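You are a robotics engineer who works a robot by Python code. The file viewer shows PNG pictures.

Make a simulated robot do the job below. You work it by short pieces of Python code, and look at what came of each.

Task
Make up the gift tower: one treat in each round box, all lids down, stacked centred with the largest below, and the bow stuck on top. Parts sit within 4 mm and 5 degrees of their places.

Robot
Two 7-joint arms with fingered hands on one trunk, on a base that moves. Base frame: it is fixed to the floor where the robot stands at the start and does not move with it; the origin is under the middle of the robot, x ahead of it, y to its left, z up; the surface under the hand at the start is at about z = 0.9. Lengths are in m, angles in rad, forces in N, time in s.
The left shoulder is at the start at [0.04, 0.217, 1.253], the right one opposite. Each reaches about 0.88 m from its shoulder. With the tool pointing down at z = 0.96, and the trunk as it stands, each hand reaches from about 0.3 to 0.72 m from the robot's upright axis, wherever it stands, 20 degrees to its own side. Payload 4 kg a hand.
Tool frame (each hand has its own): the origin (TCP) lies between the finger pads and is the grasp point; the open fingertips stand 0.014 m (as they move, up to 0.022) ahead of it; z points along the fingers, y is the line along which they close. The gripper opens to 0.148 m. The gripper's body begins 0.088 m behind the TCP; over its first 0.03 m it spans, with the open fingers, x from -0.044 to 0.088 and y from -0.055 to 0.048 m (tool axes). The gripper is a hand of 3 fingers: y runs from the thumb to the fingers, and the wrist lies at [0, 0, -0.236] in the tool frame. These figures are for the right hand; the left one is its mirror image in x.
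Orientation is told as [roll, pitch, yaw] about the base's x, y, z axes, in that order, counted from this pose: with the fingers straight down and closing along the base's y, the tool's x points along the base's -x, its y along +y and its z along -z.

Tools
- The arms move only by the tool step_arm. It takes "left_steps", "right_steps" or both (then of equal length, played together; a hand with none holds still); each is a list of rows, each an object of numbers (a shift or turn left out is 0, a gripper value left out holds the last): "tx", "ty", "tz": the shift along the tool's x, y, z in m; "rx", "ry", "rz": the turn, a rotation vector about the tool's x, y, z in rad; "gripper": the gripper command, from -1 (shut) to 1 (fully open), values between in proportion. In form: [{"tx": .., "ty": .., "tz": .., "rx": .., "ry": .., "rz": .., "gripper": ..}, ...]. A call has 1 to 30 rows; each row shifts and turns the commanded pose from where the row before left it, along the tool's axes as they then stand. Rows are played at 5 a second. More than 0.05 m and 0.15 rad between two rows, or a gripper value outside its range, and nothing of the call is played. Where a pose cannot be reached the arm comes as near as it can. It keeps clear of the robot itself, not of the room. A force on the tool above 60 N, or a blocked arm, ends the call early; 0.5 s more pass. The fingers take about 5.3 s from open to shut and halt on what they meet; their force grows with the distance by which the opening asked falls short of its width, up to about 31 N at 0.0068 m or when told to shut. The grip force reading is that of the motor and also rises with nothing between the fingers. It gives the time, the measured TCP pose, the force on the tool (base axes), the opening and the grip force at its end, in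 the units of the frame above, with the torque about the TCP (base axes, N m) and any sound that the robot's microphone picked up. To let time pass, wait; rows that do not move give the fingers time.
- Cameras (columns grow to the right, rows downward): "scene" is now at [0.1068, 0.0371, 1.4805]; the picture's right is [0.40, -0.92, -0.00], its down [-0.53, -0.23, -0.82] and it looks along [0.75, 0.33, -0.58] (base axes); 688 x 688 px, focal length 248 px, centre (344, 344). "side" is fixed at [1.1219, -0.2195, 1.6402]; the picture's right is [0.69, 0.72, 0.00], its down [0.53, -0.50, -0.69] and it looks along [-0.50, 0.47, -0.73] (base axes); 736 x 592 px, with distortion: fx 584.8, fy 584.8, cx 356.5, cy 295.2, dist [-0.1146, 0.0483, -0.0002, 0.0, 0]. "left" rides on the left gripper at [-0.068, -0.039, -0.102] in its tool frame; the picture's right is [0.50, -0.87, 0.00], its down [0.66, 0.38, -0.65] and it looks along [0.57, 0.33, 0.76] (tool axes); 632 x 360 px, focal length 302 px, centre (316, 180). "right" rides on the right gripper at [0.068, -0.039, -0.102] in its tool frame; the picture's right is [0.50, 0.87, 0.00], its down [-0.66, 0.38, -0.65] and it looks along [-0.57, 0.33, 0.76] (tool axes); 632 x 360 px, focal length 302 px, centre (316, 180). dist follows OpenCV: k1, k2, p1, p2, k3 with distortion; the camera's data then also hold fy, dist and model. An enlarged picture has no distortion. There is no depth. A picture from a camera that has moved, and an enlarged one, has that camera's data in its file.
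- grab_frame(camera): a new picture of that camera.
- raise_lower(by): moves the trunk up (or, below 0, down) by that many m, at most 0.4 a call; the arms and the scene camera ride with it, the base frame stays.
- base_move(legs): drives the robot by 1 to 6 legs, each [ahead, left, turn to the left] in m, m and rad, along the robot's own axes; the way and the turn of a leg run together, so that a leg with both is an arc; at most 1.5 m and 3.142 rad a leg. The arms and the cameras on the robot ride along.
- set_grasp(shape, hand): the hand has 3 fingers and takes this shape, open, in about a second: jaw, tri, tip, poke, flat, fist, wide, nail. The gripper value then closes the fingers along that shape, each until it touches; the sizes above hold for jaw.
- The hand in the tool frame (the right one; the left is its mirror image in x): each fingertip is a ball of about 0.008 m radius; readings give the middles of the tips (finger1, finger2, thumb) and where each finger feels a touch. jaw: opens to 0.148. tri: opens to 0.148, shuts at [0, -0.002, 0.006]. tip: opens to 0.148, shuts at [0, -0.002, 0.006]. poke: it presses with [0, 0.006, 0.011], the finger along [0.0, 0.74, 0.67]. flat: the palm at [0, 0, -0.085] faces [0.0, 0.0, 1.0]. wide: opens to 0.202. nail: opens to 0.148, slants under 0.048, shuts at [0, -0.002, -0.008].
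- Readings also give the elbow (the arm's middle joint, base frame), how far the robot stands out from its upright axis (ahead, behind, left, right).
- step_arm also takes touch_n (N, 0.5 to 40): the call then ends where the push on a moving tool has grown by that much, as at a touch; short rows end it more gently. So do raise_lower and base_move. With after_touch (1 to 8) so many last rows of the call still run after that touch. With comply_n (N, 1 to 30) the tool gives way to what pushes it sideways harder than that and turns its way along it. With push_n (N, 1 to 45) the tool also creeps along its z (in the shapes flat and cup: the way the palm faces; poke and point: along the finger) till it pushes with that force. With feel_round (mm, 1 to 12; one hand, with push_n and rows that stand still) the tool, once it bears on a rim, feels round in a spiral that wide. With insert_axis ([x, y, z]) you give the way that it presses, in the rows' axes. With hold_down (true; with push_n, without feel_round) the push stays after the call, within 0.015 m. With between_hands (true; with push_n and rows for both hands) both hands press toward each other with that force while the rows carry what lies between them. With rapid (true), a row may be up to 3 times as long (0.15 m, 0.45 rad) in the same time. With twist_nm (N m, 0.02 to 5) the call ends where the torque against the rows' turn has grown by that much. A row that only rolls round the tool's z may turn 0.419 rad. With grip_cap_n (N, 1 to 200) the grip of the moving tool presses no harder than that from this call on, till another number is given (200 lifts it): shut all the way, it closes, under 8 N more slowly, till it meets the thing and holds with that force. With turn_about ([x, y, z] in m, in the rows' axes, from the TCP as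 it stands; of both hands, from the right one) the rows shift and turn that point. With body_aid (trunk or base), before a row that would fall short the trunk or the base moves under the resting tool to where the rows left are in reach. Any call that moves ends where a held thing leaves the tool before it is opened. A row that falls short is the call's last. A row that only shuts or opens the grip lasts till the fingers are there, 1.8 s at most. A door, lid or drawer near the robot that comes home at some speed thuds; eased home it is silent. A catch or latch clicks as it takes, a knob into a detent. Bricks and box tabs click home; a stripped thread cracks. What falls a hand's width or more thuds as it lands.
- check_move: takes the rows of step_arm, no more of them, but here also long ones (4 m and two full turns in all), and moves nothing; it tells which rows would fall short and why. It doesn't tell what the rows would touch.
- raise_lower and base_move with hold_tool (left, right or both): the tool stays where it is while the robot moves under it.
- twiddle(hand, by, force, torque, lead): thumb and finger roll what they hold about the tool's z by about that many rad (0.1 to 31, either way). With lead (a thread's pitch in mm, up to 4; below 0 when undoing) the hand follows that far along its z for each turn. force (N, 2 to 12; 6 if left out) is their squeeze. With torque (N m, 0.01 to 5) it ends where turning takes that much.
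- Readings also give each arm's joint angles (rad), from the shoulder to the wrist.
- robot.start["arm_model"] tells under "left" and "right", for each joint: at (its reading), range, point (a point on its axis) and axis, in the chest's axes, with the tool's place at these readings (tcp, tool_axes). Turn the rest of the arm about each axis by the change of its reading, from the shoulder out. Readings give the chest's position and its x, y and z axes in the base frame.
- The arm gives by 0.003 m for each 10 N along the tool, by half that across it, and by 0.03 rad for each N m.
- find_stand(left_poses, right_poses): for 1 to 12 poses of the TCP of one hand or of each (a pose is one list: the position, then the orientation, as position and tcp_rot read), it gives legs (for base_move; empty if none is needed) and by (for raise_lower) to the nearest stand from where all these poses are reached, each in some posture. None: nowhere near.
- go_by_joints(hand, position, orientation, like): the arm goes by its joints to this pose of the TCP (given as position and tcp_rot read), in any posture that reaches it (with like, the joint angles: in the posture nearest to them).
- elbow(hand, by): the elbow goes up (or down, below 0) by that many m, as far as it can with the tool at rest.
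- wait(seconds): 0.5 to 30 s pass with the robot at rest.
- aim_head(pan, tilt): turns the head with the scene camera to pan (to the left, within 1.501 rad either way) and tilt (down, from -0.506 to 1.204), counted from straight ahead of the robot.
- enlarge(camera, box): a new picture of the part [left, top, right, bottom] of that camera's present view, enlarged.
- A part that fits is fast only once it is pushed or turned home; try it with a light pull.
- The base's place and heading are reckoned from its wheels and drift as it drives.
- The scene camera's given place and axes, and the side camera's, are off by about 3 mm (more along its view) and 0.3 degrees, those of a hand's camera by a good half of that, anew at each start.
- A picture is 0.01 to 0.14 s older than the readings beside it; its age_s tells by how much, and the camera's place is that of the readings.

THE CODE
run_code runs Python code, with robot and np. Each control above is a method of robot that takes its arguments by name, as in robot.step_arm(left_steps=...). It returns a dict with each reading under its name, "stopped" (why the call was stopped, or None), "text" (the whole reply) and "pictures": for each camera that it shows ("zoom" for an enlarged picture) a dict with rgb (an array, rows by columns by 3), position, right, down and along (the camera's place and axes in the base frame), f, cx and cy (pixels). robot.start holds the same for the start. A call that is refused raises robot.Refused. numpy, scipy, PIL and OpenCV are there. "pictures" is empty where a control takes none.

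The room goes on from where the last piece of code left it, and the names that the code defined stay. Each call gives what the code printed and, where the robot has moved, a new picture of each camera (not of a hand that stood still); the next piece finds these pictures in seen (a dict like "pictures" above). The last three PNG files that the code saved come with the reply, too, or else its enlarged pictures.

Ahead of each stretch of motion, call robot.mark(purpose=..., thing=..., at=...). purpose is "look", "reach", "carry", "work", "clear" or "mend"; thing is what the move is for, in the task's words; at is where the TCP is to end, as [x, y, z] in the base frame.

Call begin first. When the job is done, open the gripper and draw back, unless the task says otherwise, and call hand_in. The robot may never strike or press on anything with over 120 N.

Request:
begin()

```text
The code runs in /workdir/runs/start0.
t: 0.0
left_position: [0.3401, 0.2993, 1.1588]
left_tcp_rot: [-0.002, 0.002, 0.0]
left_wrist_force: [-0.6, 0.4, 0.7]
left_torque: [0.01, -0.02, 0.03]
left_gripper_width: 0.1479
left_gripper_force: 0.1
left_shape: jaw
left_fingertips: [[-0.0708, 0.0407, 0.0063], [0.0699, 0.0409, 0.0058], [-0.0015, -0.0823, 0.005]]
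left_joint angles: [1.724, 1.112, -1.192, 2.26, -2.135, 2.47, -1.302]
left_elbow: [0.2228, 0.5324, 1.2936]
right_position: [0.4486, -0.0572, 1.1339]
right_tcp_rot: [-0.001, 0.002, -0.002]
right_wrist_force: [0.3, -0.5, -0.9]
right_torque: [0.01, -0.02, 0.01]
right_gripper_width: 0.1477
right_gripper_force: 0.1
right_shape: jaw
right_fingertips: [[0.0705, 0.0408, 0.0069], [-0.071, 0.0409, 0.006], [0.0002, -0.0816, 0.006]]
right_joint angles: [1.772, 0.389, -1.457, 1.813, -2.066, 2.108, 2.302]
right_elbow: [0.3824, -0.3267, 1.3295]
trunk travel left (down, up): [-0.423, 0.082]
robot x, y, heading: [0.0001, -0.002, -0.001]
stands out: [0.531, 0.276, 0.604, 0.386]
chest position: [0.0057, 0.0019, 1.2525]
chest axes: [[1.0, 0.0, -0.0042], [0.0, 1.0, -0.0012], [0.0042, 0.0012, 1.0]]
head pan, tilt: [0.414, 0.613]
at 0 s; pictures: scene, right, left, side
```

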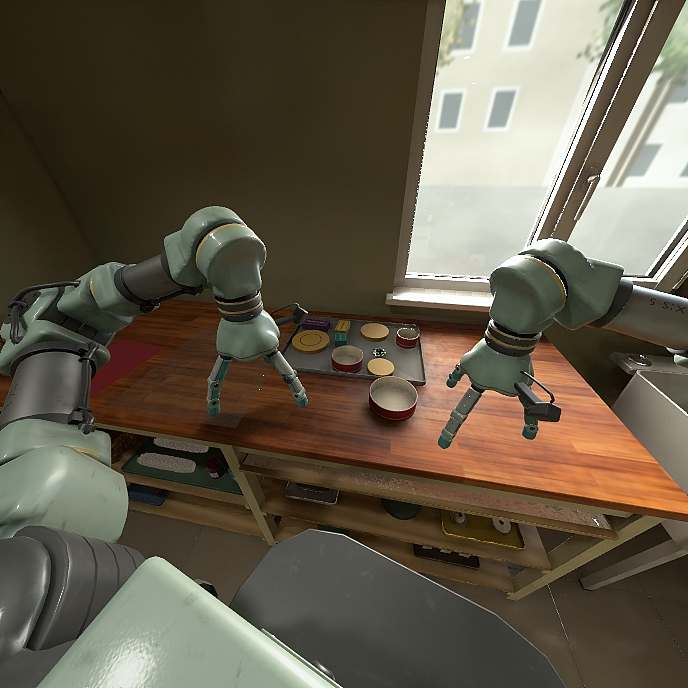

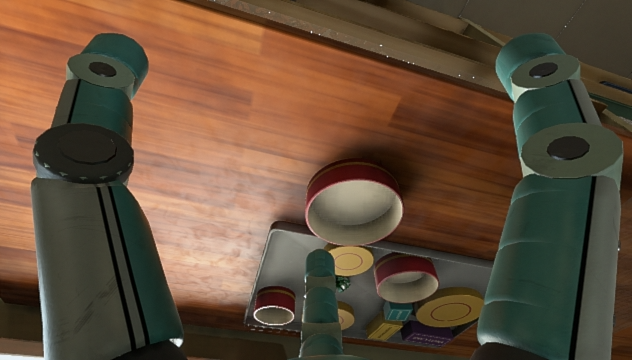

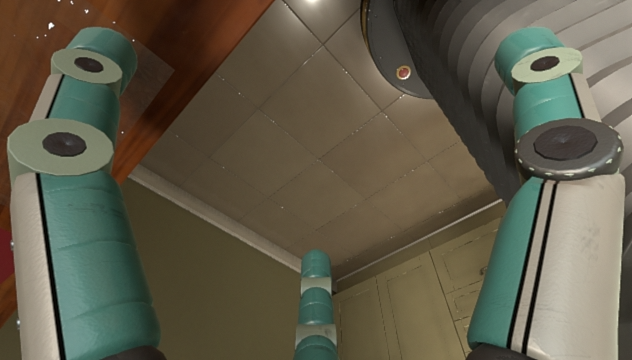

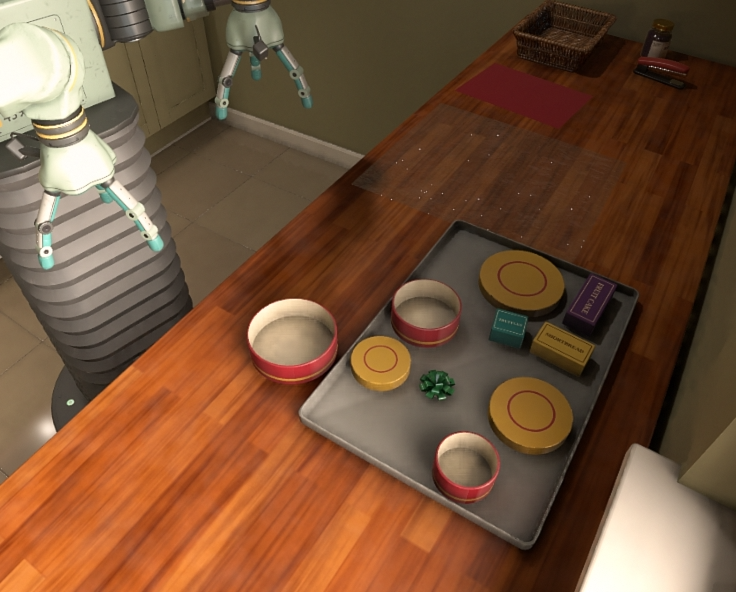

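```python
from PIL import Image
import json
print(robot.start.keys())
for k,v in robot.start['pictures'].items():
    print(k,{a:(b if a!='rgb' else b.shape) for a,b in v.items()})
print(robot.start['arm_model'])
z1=robot.enlarge(camera='side',box=[230,200,660,560])
z2=robot.enlarge(camera='scene',box=[280,300,440,440])
for z in (z1,z2):
    for k,v in z['pictures'].items():
        print(k,{a:(b if a!='rgb' else b.shape) for a,b in v.items()})
```

```text
dict_keys(['stopped', 'text', 't', 'left_position', 'left_tcp_rot', 'left_wrist_force', 'left_torque', 'left_gripper_width', 'left_gripper_force', 'left_shape', 'left_fingertips', 'left_joint angles', 'left_elbow', 'right_position', 'right_tcp_rot', 'right_wrist_force', 'right_torque', 'right_gripper_width', 'right_gripper_force', 'right_shape', 'right_fingertips', 'right_joint angles', 'right_elbow', 'trunk travel left (down, up)', 'robot x, y, heading', 'stands out', 'chest position', 'chest axes', 'head pan, tilt', 'pictures', 'arm_model'])
scene {'position': array([0.1068, 0.0371, 1.4805]), 'right': array([ 4.015e-01, -9.159e-01, -6.000e-04]), 'down': array([-0.5304, -0.232 , -0.8154]), 'along': array([ 0.7467,  0.3277, -0.5789]), 'f': 247.9, 'cx': 344.0, 'cy': 344.0, 'age_s': 0.106, 'rgb': (688, 688, 3)}
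right {'position': array([ 0.3812, -0.0949,  1.236 ]), 'right': array([-0.4971,  0.8677,  0.0023]), 'down': array([0.6586, 0.3756, 0.652 ]), 'along': array([ 0.565 ,  0.3255, -0.7582]), 'f': 301.8, 'cx': 316.0, 'cy': 180.0, 'age_s': 0.079, 'rgb': (360, 632, 3)}
left {'position': array([0.4086, 0.2606, 1.2634]), 'right': array([-4.998e-01, -8.661e-01,  3.000e-04]), 'down': array([-0.6548,  0.378 ,  0.6544]), 'along': array([-0.567 ,  0.327 , -0.7561]), 'f': 301.8, 'cx': 316.0, 'cy': 180.0, 'age_s': 0.086, 'rgb': (360, 632, 3)}
side {'position': array([ 1.1219, -0.2195,  1.6402]), 'right': array([0.6903, 0.7235, 0.    ]), 'down': array([ 0.527 , -0.5028, -0.6851]), 'along': array([-0.4957,  0.473 , -0.7284]), 'f': 584.8, 'cx': 356.5, 'cy': 295.2, 'fy': 584.8, 'dist': array([-0.1146,  0.0483, -0.0002,  0.    ,  0.    ]), 'model': 'radial', 'age_s': 0.085, 'rgb': (592, 736, 3)}
{'left': {'at': [1.72508, 1.11212, -1.19154, 2.26003, -2.13541, 2.46999, -1.30132], 'range': [[-1.15192, 2.96706], [-0.40143, 2.56563], [-2.56563, 2.56563], [0.03491, 2.51327], [-2.86234, 2.86234], [-2.86234, 2.86234], [-3.00197, 3.00197]], 'point': [[0.0348, 0.1449, 0.0011], [0.0348, 0.2151, 0.0012], [0.0827, 0.3133, 0.009], [0.2174, 0.5302, 0.0421], [0.2699, 0.4642, 0.0832], [0.3288, 0.2964, 0.1471], [0.3292, 0.2965, 0.0921]], 'axis': [[0.0, -1.0, -0.0012], [-0.1578, -0.0012, 0.9875], [-0.4372, -0.8966, -0.0709], [0.4744, -0.1629, -0.8651], [-0.3117, 0.888, -0.3381], [0.2266, 0.8342, 0.5027], [-0.0073, -0.0011, 1.0]], 'slides': [False, False, False, False, False, False, False], 'tcp': [0.3305, 0.2967, -0.0886], 'tool_axes': [[-1.0, -0.0004, -0.0073], [-0.0004, 1.0, 0.0011], [0.0073, 0.0011, -1.0]]}, 'right': {'at': [1.77221, 0.38886, -1.45735, 1.81305, -2.06664, 2.10906, 2.30139], 'range': [[-1.15192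, 2.96706], [-0.40143, 2.56563], [-2.56563, 2.56563], [0.03491, 2.51327], [-2.86234, 2.86234], [-2.86234, 2.86234], [-3.00197, 3.00197]], 'point': [[0.0348, -0.1479, 0.0008], [0.0348, -0.218, 0.0007], [0.134, -0.2596, 0.0214], [0.376, -0.329, 0.0752], [0.4155, -0.246, 0.0944], [0.4378, -0.0603, 0.1205], [0.4382, -0.0601, 0.0655]], 'axis': [[0.0, -1.0, -0.0012], [0.2042, 0.0012, -0.9789], [0.9058, -0.3794, 0.1885], [-0.2449, -0.1059, 0.9637], [0.1183, 0.9833, 0.1381], [-0.5729, 0.6481, -0.5018], [0.0064, 0.0032, -1.0]], 'slides': [False, False, False, False, False, False, False], 'tcp': [0.4393, -0.0595, -0.1152], 'tool_axes': [[-1.0, 0.0028, -0.0064], [0.0028, 1.0, 0.0032], [0.0064, 0.0032, -1.0]]}}
zoom {'position': array([ 1.1219, -0.2195,  1.6402]), 'right': array([0.6903, 0.7235, 0.    ]), 'down': array([ 0.527 , -0.5028, -0.6851]), 'along': array([-0.4957,  0.473 , -0.7284]), 'f': 915.5, 'cx': 220.5, 'cy': 153.7, 'age_s': 0.085, 'rgb': (589, 736, 3)}
zoom {'position': array([0.1068, 0.0371, 1.4805]), 'right': array([ 4.015e-01, -9.159e-01, -6.000e-04]), 'down': array([-0.5304, -0.232 , -0.8154]), 'along': array([ 0.7467,  0.3277, -0.5789]), 'f': 1065.9, 'cx': 275.2, 'cy': 232.2, 'age_s': 0.106, 'rgb': (688, 688, 3)}
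at 0 s; pictures: 002_zoom.png, 003_zoom.png
```

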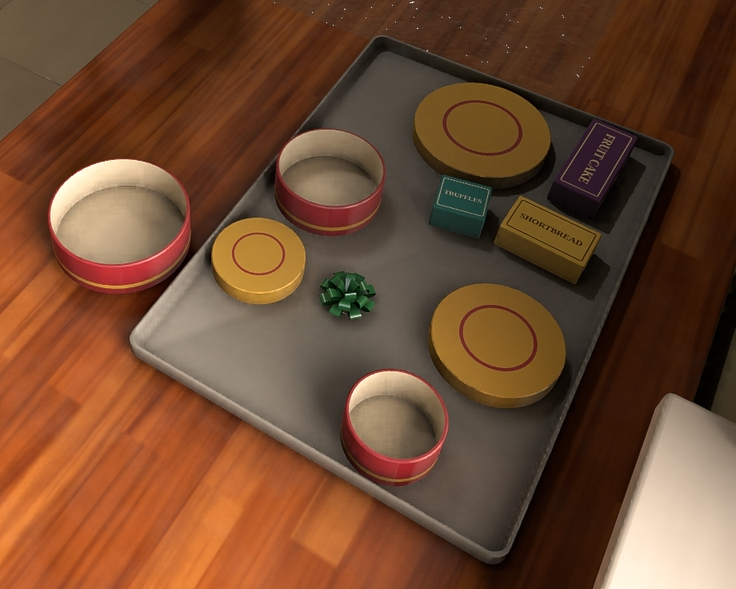

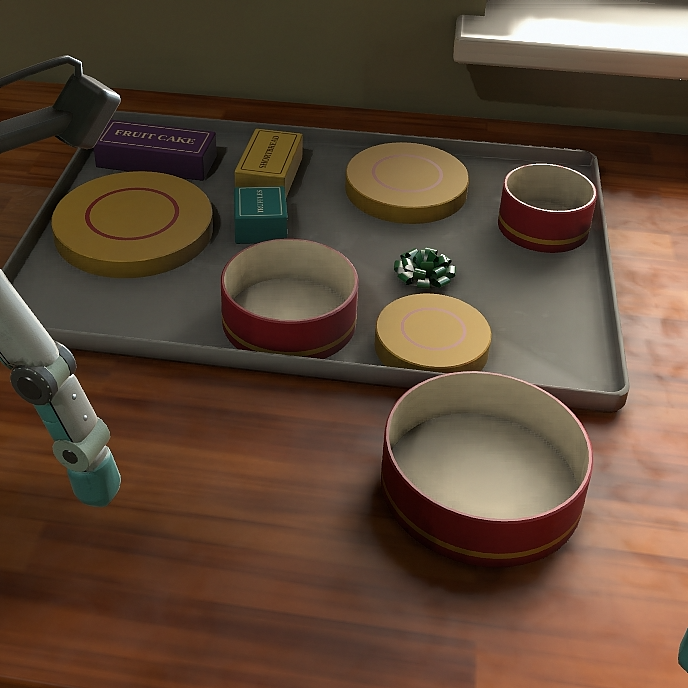

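```python
import cv2
from scipy.optimize import least_squares
from scipy.spatial.transform import Rotation as Rot
def ray(c,u,v):
    d=c['along']+c['right']*(u-c['cx'])/c['f']+c['down']*(v-c['cy'])/c['f']
    return d/np.linalg.norm(d)
def onz(c,u,v,z):
    d=ray(c,u,v);return c['position']+d*(z-c['position'][2])/d[2]
def proj(c,P):
    P=np.atleast_2d(P)-c['position']
    zz=P@c['along'];x=P@c['right']/zz;y=P@c['down']/zz
    if 'dist' in c and c['dist'] is not None:
        k1,k2,p1,p2,k3=c['dist'];r2=x*x+y*y;g=1+k1*r2+k2*r2*r2
        x,y=x*g+2*p1*x*y+p2*(r2+2*x*x),y*g+p1*(r2+2*y*y)+2*p2*x*y
    return np.stack([c['cx']+c['f']*x,c['cy']+c['f']*y],1)
def tri(obs):
    A=np.zeros((3,3));b=np.zeros(3)
    for c,u,v in obs:
        d=ray(c,u,v);M=np.eye(3)-np.outer(d,d);A+=M;b+=M@c['position']
    P=np.linalg.solve(A,b)
    return P,[np.linalg.norm(np.cross(P-c['position'],ray(c,u,v))) for c,u,v in obs]
def zoom(cam,box):
    return robot.enlarge(camera=cam,box=[int(b) for b in box])['pictures']['zoom']
def zoomat(cam,P,half,base=None):
    c=base if base is not None else robot.grab_frame(camera=cam)['pictures'][cam]
    u,v=proj(c,P)[0]
    H,W=c['rgb'].shape[:2]
    hw=half;hh=half*H/W
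    return zoom(cam,[max(0,u-hw),max(0,v-hh),min(W,u+hw),min(H,v+hh)])
def save(img,name): Image.fromarray(img).save(name)
S1=z1['pictures']['zoom'];C1=z2['pictures']['zoom']
pts={'Lbox':((120,211),(488,446)),'Mbox':((329,168),(290,280)),'Sbox':((397,416),(549,187)),
'Llid':((482,126),(132,213)),'Mlid':((498,338),(407,173)),'Slid':((258,253),(433,326)),
'bow':((347,292),(424,266)),'truf':((462,194),(261,200)),'short':((550,229),(270,152)),'cake':((594,157),(156,136))}
P0={}
for k,(a,b) in pts.items():
    P,e=tri([(S1,*a),(C1,*b)]);P0[k]=P;print(k,P.round(4),np.round(e,4))
ZS={};ZC={}
for k in pts:
    ZS[k]=zoomat('side',P0[k],62,robot.start['pictures']['side'])
    ZC[k]=zoomat('scene',P0[k],40,robot.start['pictures']['scene'])
    print(k,ZS[k]['rgb'].shape,ZS[k]['f'],ZC[k]['rgb'].shape,ZC[k]['f'])
def pair(k):
    a=ZS[k]['rgb'];b=ZC[k]['rgb'];H=max(a.shape[0],b.shape[0])
    o=np.zeros((H,a.shape[1]+b.shape[1],3),np.uint8);o[:a.shape[0],:a.shape[1]]=a;o[:b.shape[0],a.shape[1]:]=b;return o
save(pair('Lbox'),'a.png');save(pair('bow'),'b.png');save(pair('short'),'c.png')
```

```text
Lbox [0.6324 0.1092 0.939 ] [0.0004 0.0004]
Mbox [0.7399 0.3007 0.9447] [0.0014 0.0014]
Sbox [0.9629 0.1354 0.9449] [0.0024 0.0024]
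Llid [0.8023 0.4872 0.9214] [0.0006 0.0006]
Mlid [0.972  0.2739 0.9202] [0.0018 0.0018]
Slid [0.7556 0.1824 0.9237] [0.0017 0.0017]
bow [0.8419 0.216  0.914 ] [0.0014 0.0014]
truf [0.8518 0.3779 0.9349] [0.0006 0.0006]
short [0.9377 0.4066 0.9317] [0.001 0.001]
cake [0.9166 0.5234 0.9337] [0.0014 0.0014]
Lbox (589, 736, 3) 3442.0 (688, 688, 3) 2131.8
Mbox (589, 736, 3) 3419.0 (688, 688, 3) 2131.8
Sbox (589, 736, 3) 3289.0 (688, 688, 3) 2131.8
Llid (589, 736, 3) 3368.1 (688, 688, 3) 2131.8
Mlid (589, 736, 3) 3305.7 (688, 688, 3) 2131.8
Slid (589, 736, 3) 3416.0 (688, 688, 3) 2131.8
bow (589, 736, 3) 3383.4 (688, 688, 3) 2131.8
truf (589, 736, 3) 3379.8 (688, 688, 3) 2131.8
short (589, 736, 3) 3308.6 (688, 688, 3) 2131.8
cake (589, 736, 3) 3286.2 (688, 688, 3) 2131.8
at 0 s; pictures: a.png, b.png, c.png
```

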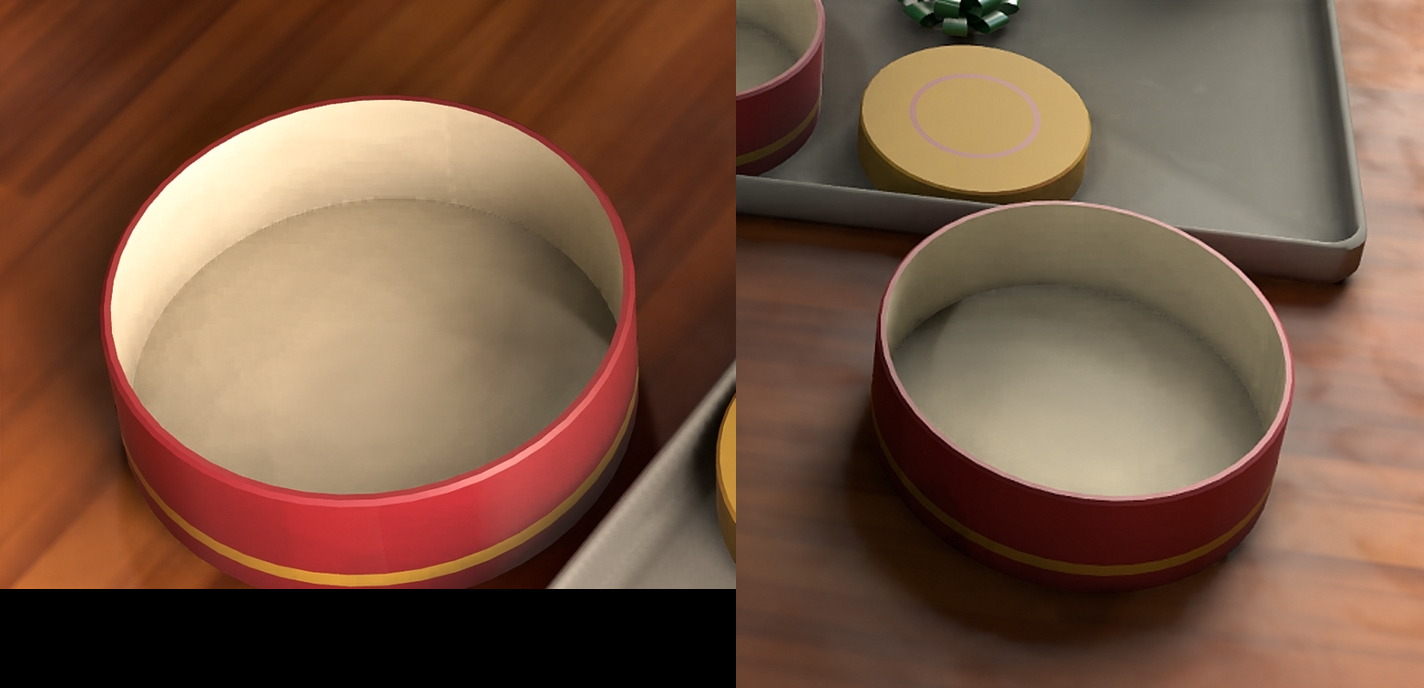

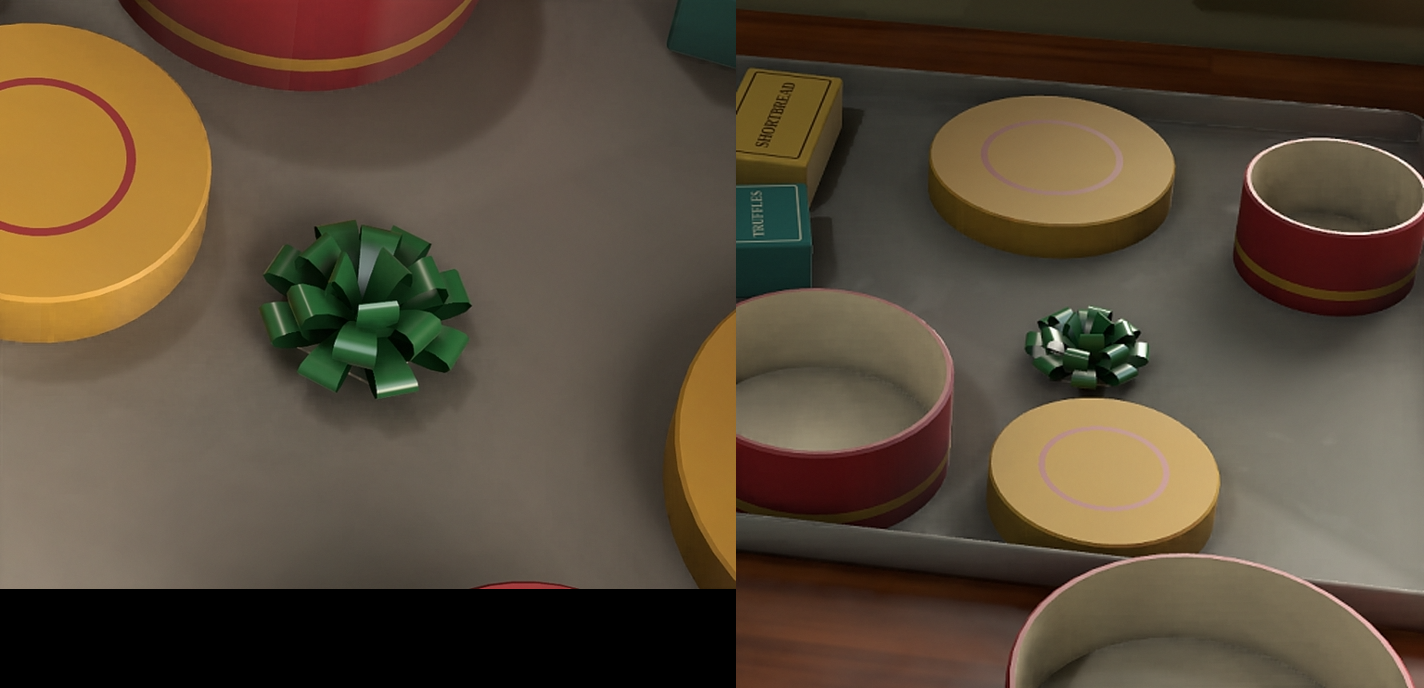

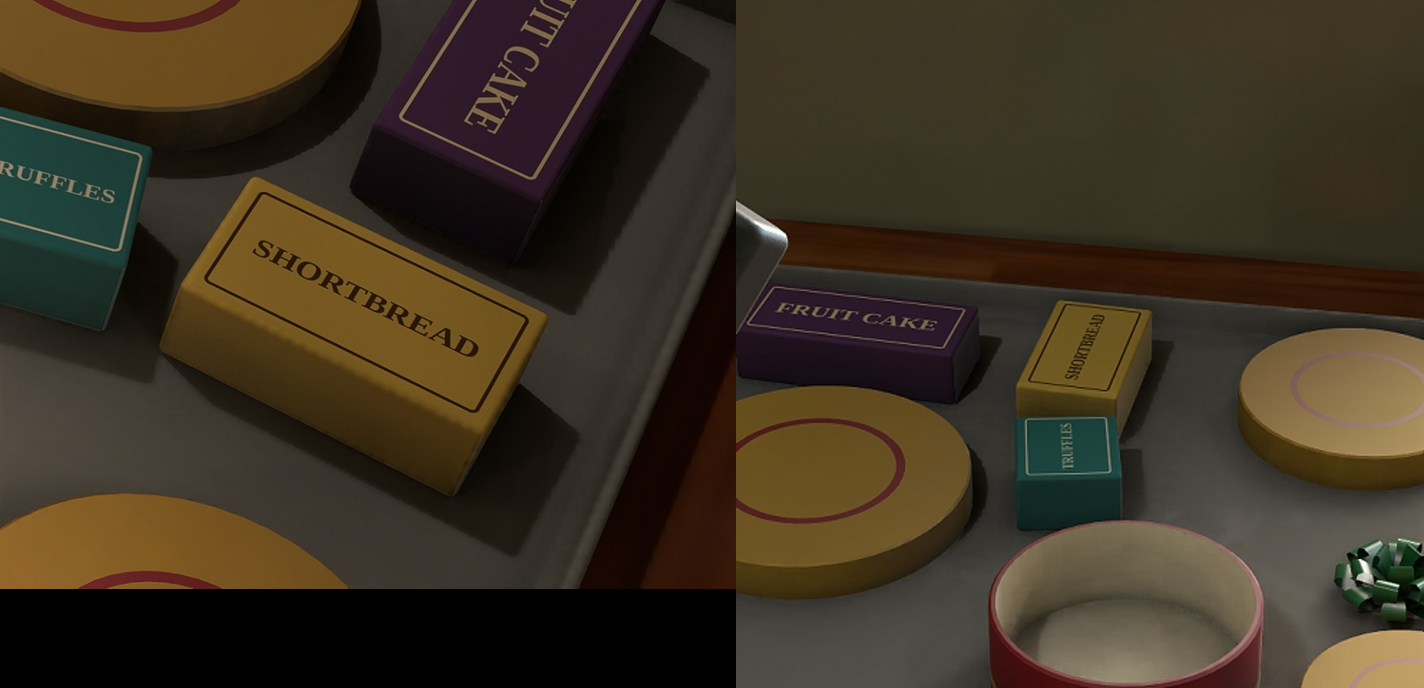

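```python
from scipy.ndimage import map_coordinates, gaussian_filter1d
def circ(c,r,n=90,a0=0,a1=2*np.pi):
    a=np.linspace(a0,a1,n,endpoint=False);return np.array(c)+r*np.stack([np.cos(a),np.sin(a),0*a],1)
def samp(c,P):
    uv=proj(c,P);im=c['rgb'].astype(float)
    return np.stack([map_coordinates(im[...,k],[uv[:,1]-0.5,uv[:,0]-0.5],order=1,cval=np.nan) for k in range(3)],1)
def rectify(c,cen,half,res=0.00025):
    n=int(2*half/res);g=(np.arange(n)-n/2+0.5)*res
    # image: up=+x, left=+y
    X,Y=np.meshgrid(-g,-g,indexing='ij')
    P=np.stack([cen[0]+X.ravel(),cen[1]+Y.ravel(),np.full(n*n,cen[2])],1)
    return np.nan_to_num(samp(c,P)).reshape(n,n,3).astype(np.uint8)
def edges(c,cen,r,w,kind,n=120):
    out=[];rs=np.arange(r-w,r+w,0.0001)
    for a in np.linspace(0,2*np.pi,n,endpoint=False):
        P=np.array(cen)+rs[:,None]*np.array([np.cos(a),np.sin(a),0])
        s=samp(c,P)
        if np.isnan(s).any():continue
        if kind=='rim':  # cream -> red going outward
            q=s[:,1]/(s[:,0]+5); g=-gaussian_filter1d(q,3,order=1)
        elif kind=='ring':
            q=(s[:,1]-s[:,2])/(s[:,0]+5);g=-(gaussian_filter1d(q,8)-np.median(q))
        i=np.argmax(g)
        if 3<i<len(rs)-4: out.append((proj(c,P[i])[0],g[i]))
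    if not out: return np.zeros((0,2))
    gm=np.median([o[1] for o in out])
    return np.array([o[0] for o in out if o[1]>0.3*gm])
def onz_many(c,uv,z):
    d=c['along'][None]+np.outer((uv[:,0]-c['cx'])/c['f'],c['right'])+np.outer((uv[:,1]-c['cy'])/c['f'],c['down'])
    return c['position']+d*((z-c['position'][2])/d[:,2])[:,None]
def fitcirc(cams,cen,r,kind,w=0.008,fixz=None,fixr=None,it=3):
    p=np.array([*cen,r],float)
    for k in range(it):
        E=[edges(c,p[:3],p[3],w if k==0 else 0.004,kind) for c in cams]
        def res(q):
            z=q[2] if fixz is None else fixz;rr=q[3] if fixr is None else fixr
            return np.concatenate([np.linalg.norm(onz_many(c,e,z)[:,:2]-q[:2],axis=1)-rr for c,e in zip(cams,E)]+[[q[2]-z,q[3]-rr]])
        s=least_squares(res,p,loss='cauchy',f_scale=0.0004,x_scale=0.001);p=s.x
    return p,np.median(np.abs(s.fun)),[len(e) for e in E]
r0={'Lbox':0.069,'Mbox':0.054,'Sbox':0.042,'Llid':0.039,'Mlid':0.033,'Slid':0.026}
F={}
for k in r0:
    kind='rim' if 'box' in k else 'ring'
    p,e,n=fitcirc([ZS[k],ZC[k]],P0[k],r0[k],kind);F[k]=p
    print(k,p.round(4),round(e,5),n)
    for c in (ZS[k],ZC[k]):
        q,e,n=fitcirc([c],p[:3],p[3],kind,fixz=p[2]);print('    ',q.round(4),round(e,5),n)
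save(pair('Llid'),'a.png');save(pair('Mbox'),'b.png');save(pair('Sbox'),'c.png')
```

```text
Lbox [0.6319 0.1088 0.9424 0.0673] 0.00012 [120, 93]
     [0.6319 0.1088 0.9424 0.0672] 6e-05 [120]
     [0.6339 0.1099 0.9424 0.0693] 9e-05 [109]
Mbox [0.7404 0.3014 0.9458 0.0533] 0.00017 [120, 120]
     [0.7404 0.3013 0.9458 0.0532] 5e-05 [120]
     [0.7406 0.3029 0.9458 0.054 ] 0.00026 [120]
Sbox [0.962  0.1364 0.9469 0.0413] 0.00026 [79, 113]
     [0.9615 0.1334 0.9469 0.039 ] 4e-05 [120]
     [0.9621 0.1365 0.9469 0.0413] 0.00016 [114]
Llid [0.8035 0.486  0.9207 0.0414] 0.00018 [120, 120]
     [0.8035 0.4859 0.9207 0.0414] 4e-05 [120]
     [0.8037 0.4882 0.9207 0.0414] 5e-05 [120]
Mlid [0.9718 0.2718 0.9215 0.0331] 7e-05 [120, 90]
     [0.9717 0.2717 0.9215 0.0331] 4e-05 [120]
     [0.9721 0.275  0.9215 0.0331] 5e-05 [120]
Slid [0.7558 0.1832 0.922  0.0248] 0.00021 [120, 120]
     [0.7555 0.1814 0.922  0.0248] 4e-05 [120]
     [0.7559 0.1834 0.922  0.0248] 4e-05 [120]
at 0 s; pictures: a.png, b.png, c.png
```

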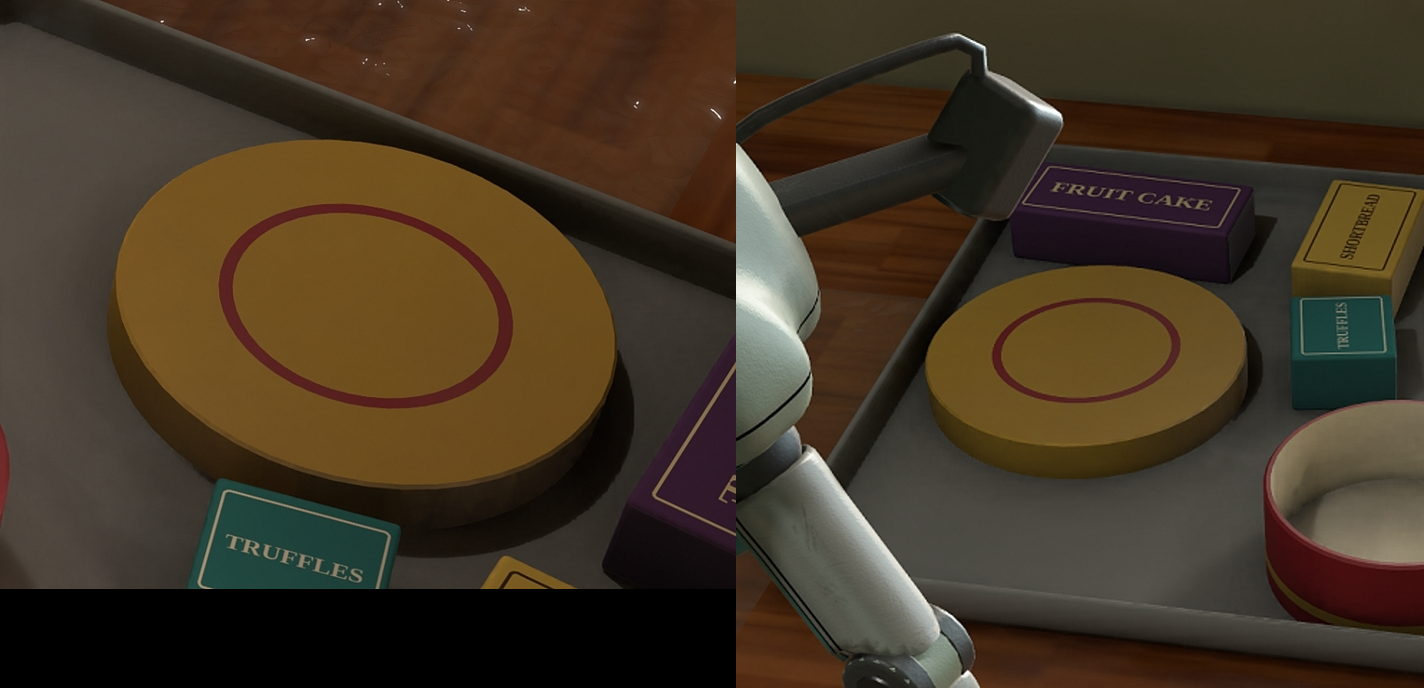

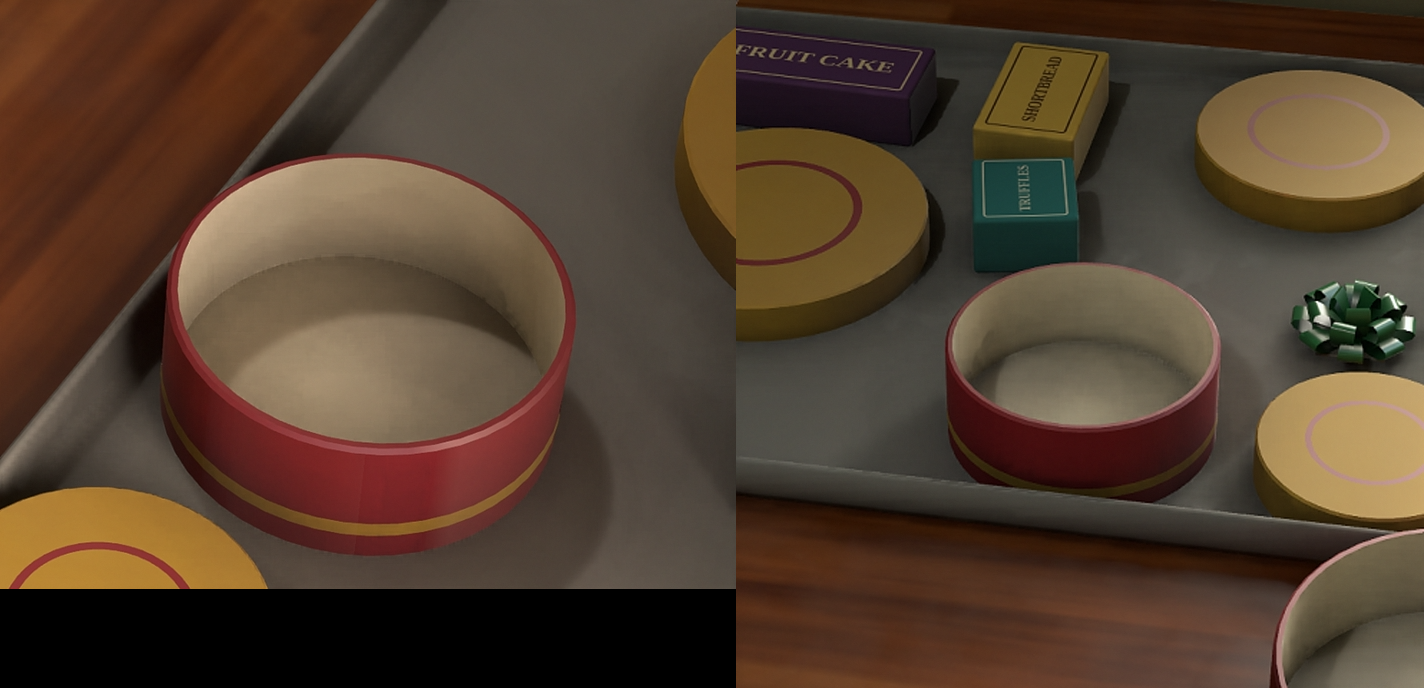

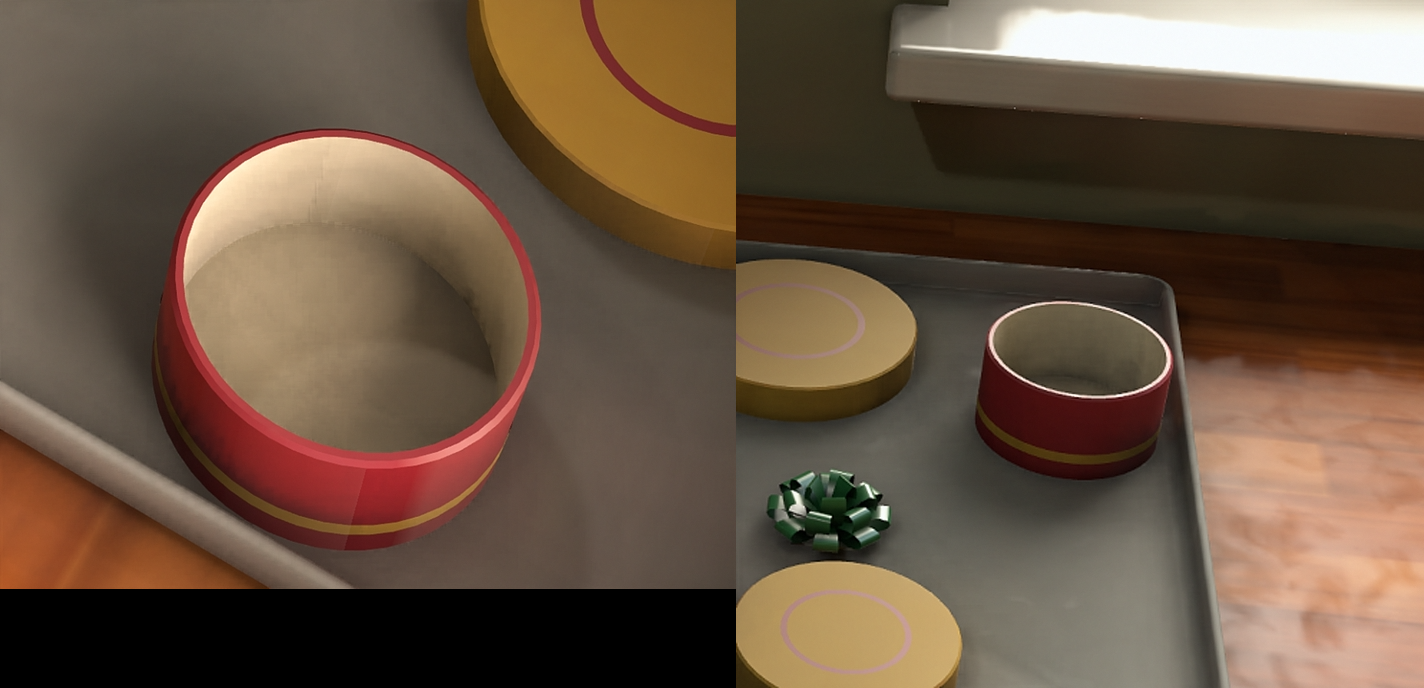

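```python
def overlay(c,circles,pts=(),lines=()):
    im=c['rgb'].copy()
    for cen,r,col in circles:
        for u,v in proj(c,circ(cen,r,120)): 
            cv2.circle(im,(int(round((u-0.5)*16)),int(round((v-0.5)*16))),10,col,-1,cv2.LINE_AA,4)
    for P in pts:
        u,v=proj(c,P)[0];cv2.drawMarker(im,(int(u),int(v)),(0,255,255),cv2.MARKER_CROSS,10,1)
    return im
def hcat(ims):
    H=max(i.shape[0] for i in ims);return np.concatenate([np.pad(i,((0,H-i.shape[0]),(0,0),(0,0))) for i in ims],1)
def grid(im,half,step=0.01):
    im=im.copy();n=im.shape[0]
    for g in np.arange(-int(half/step),int(half/step)+1):
        p=int(n/2+g*step/(2*half)*n)
        if 0<=p<n:
            col=(255,255,255) if g==0 else (0,200,255)
            im[p,::4]=col;im[::4,p]=col
    return im
# bottom z from the near silhouette of each cylinder
def bottomz(c,cen,r,u,v):
    best=None
    for z in np.arange(0.88,0.93,0.0001):
        d=abs(np.linalg.norm(onz(c,u,v,z)[:2]-cen[:2])-r)
        if best is None or d<best[0]:best=(d,z)
    return best[1]
side={'Lbox':[0.6319,0.1088,0.9424],'Mbox':[0.7404,0.3013,0.9458],'Sbox':[0.9615,0.1334,0.9469],'Llid':[0.8035,0.4859,0.9207],'Mlid':[0.9717,0.2717,0.9215],'Slid':[0.7555,0.1814,0.922]}
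side={k:np.array(v) for k,v in side.items()}
print('Llid r',np.linalg.norm(onz(ZS['Llid'],330,140,.9207)-side['Llid']),np.linalg.norm(onz(ZS['Llid'],400,484,.9207)-side['Llid']))
print(bottomz(ZS['Mbox'],side['Mbox'],0.056,365,555),bottomz(ZS['Sbox'],side['Sbox'],0.042,350,550))
ims=[]
for k,r,h in (('Mbox',0.056,0.045),('Slid',0.0455,0.02)):
    s=side[k];ims.append(overlay(ZS[k],[(s-[0,0,.001],r,(0,255,0)),(s-[0,0,h],r,(0,255,255))]))
save(hcat(ims),'a.png')
ims=[]
for k,r,h in (('Llid',0.0738,0.02),('Mlid',0.0598,0.02)):
    s=side[k];ims.append(overlay(ZS[k],[(s-[0,0,.001],r,(0,255,0)),(s-[0,0,h],r,(0,255,255))]))
save(hcat(ims),'b.png')
save(hcat([grid(cv2.convertScaleAbs(rectify(ZS[k],P0[k],0.07,0.00028),alpha=1.8),0.07) for k in ('truf','short','cake')]),'c.png')
```

```text
Llid r 0.07293771844741094 0.07327097075646713
0.9015999999999976 0.9026999999999975
at 0 s; pictures: a.png, b.png, c.png
```

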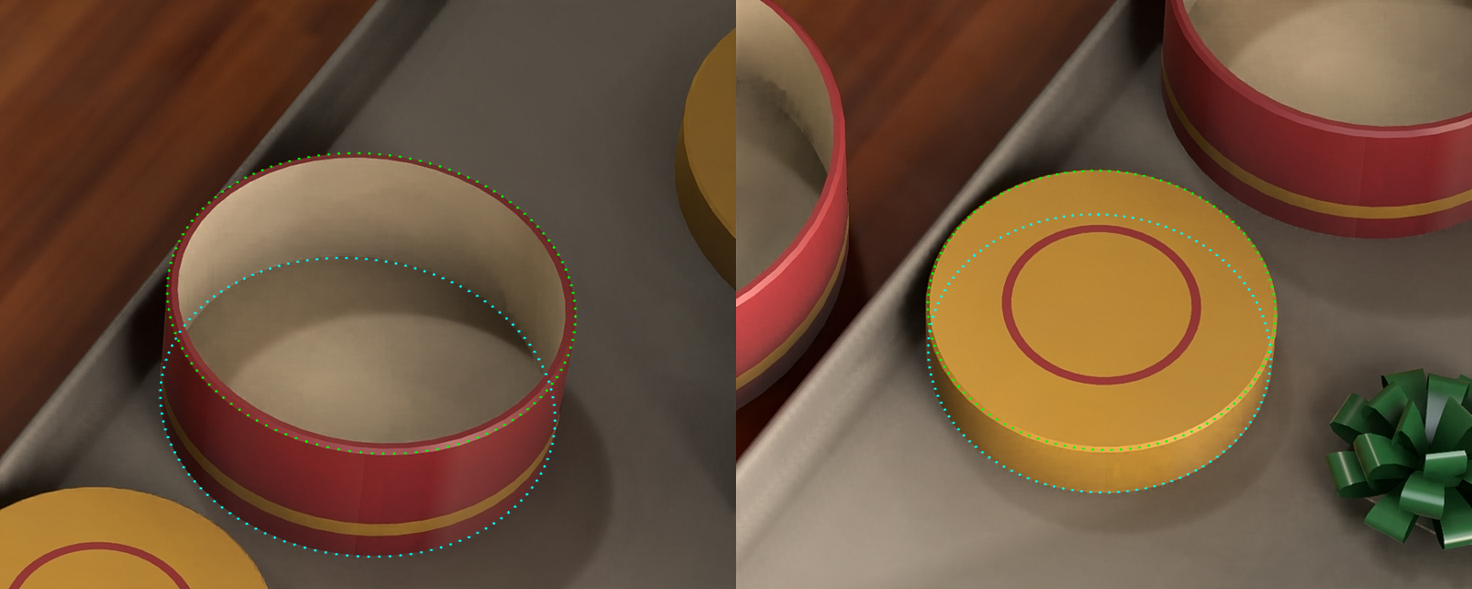

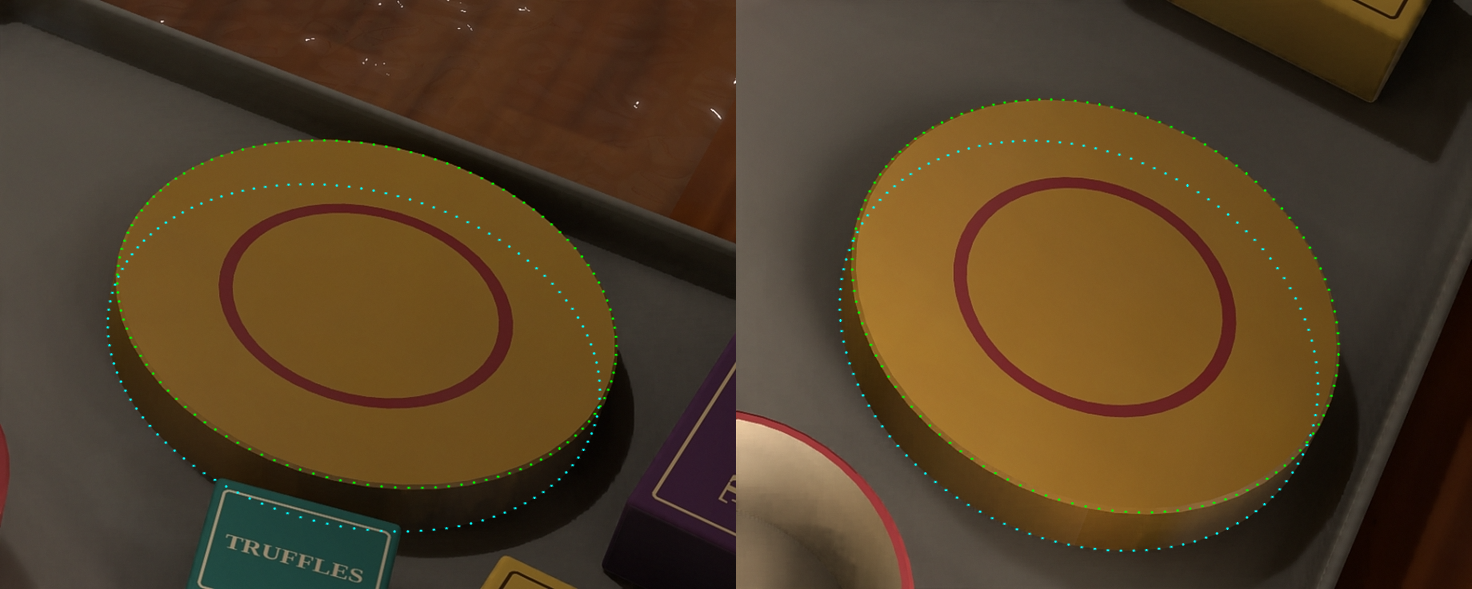

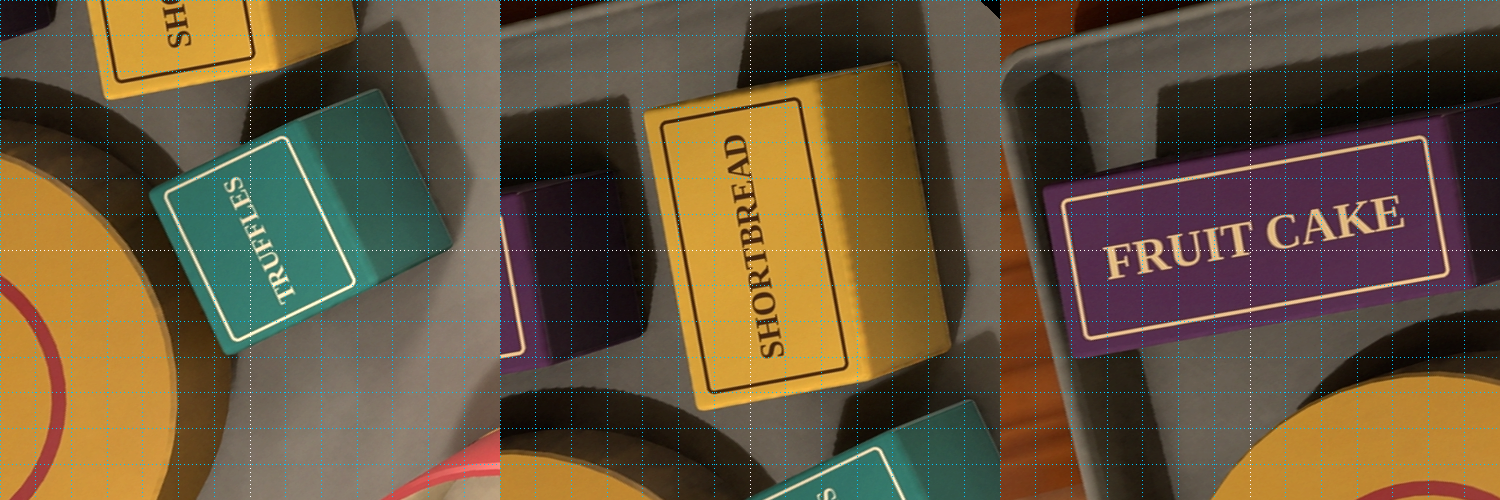

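```python
save(cv2.convertScaleAbs(pair('truf'),alpha=1.7),'a.png');save(cv2.convertScaleAbs(pair('cake'),alpha=1.9),'b.png')
sd=robot.start['pictures']['side']
save(grid(rectify(sd,[0.75,0.25,0.9],0.6,0.0012),0.6,0.1),'c.png')
```

```text
at 0 s; pictures: a.png, b.png, c.png
```

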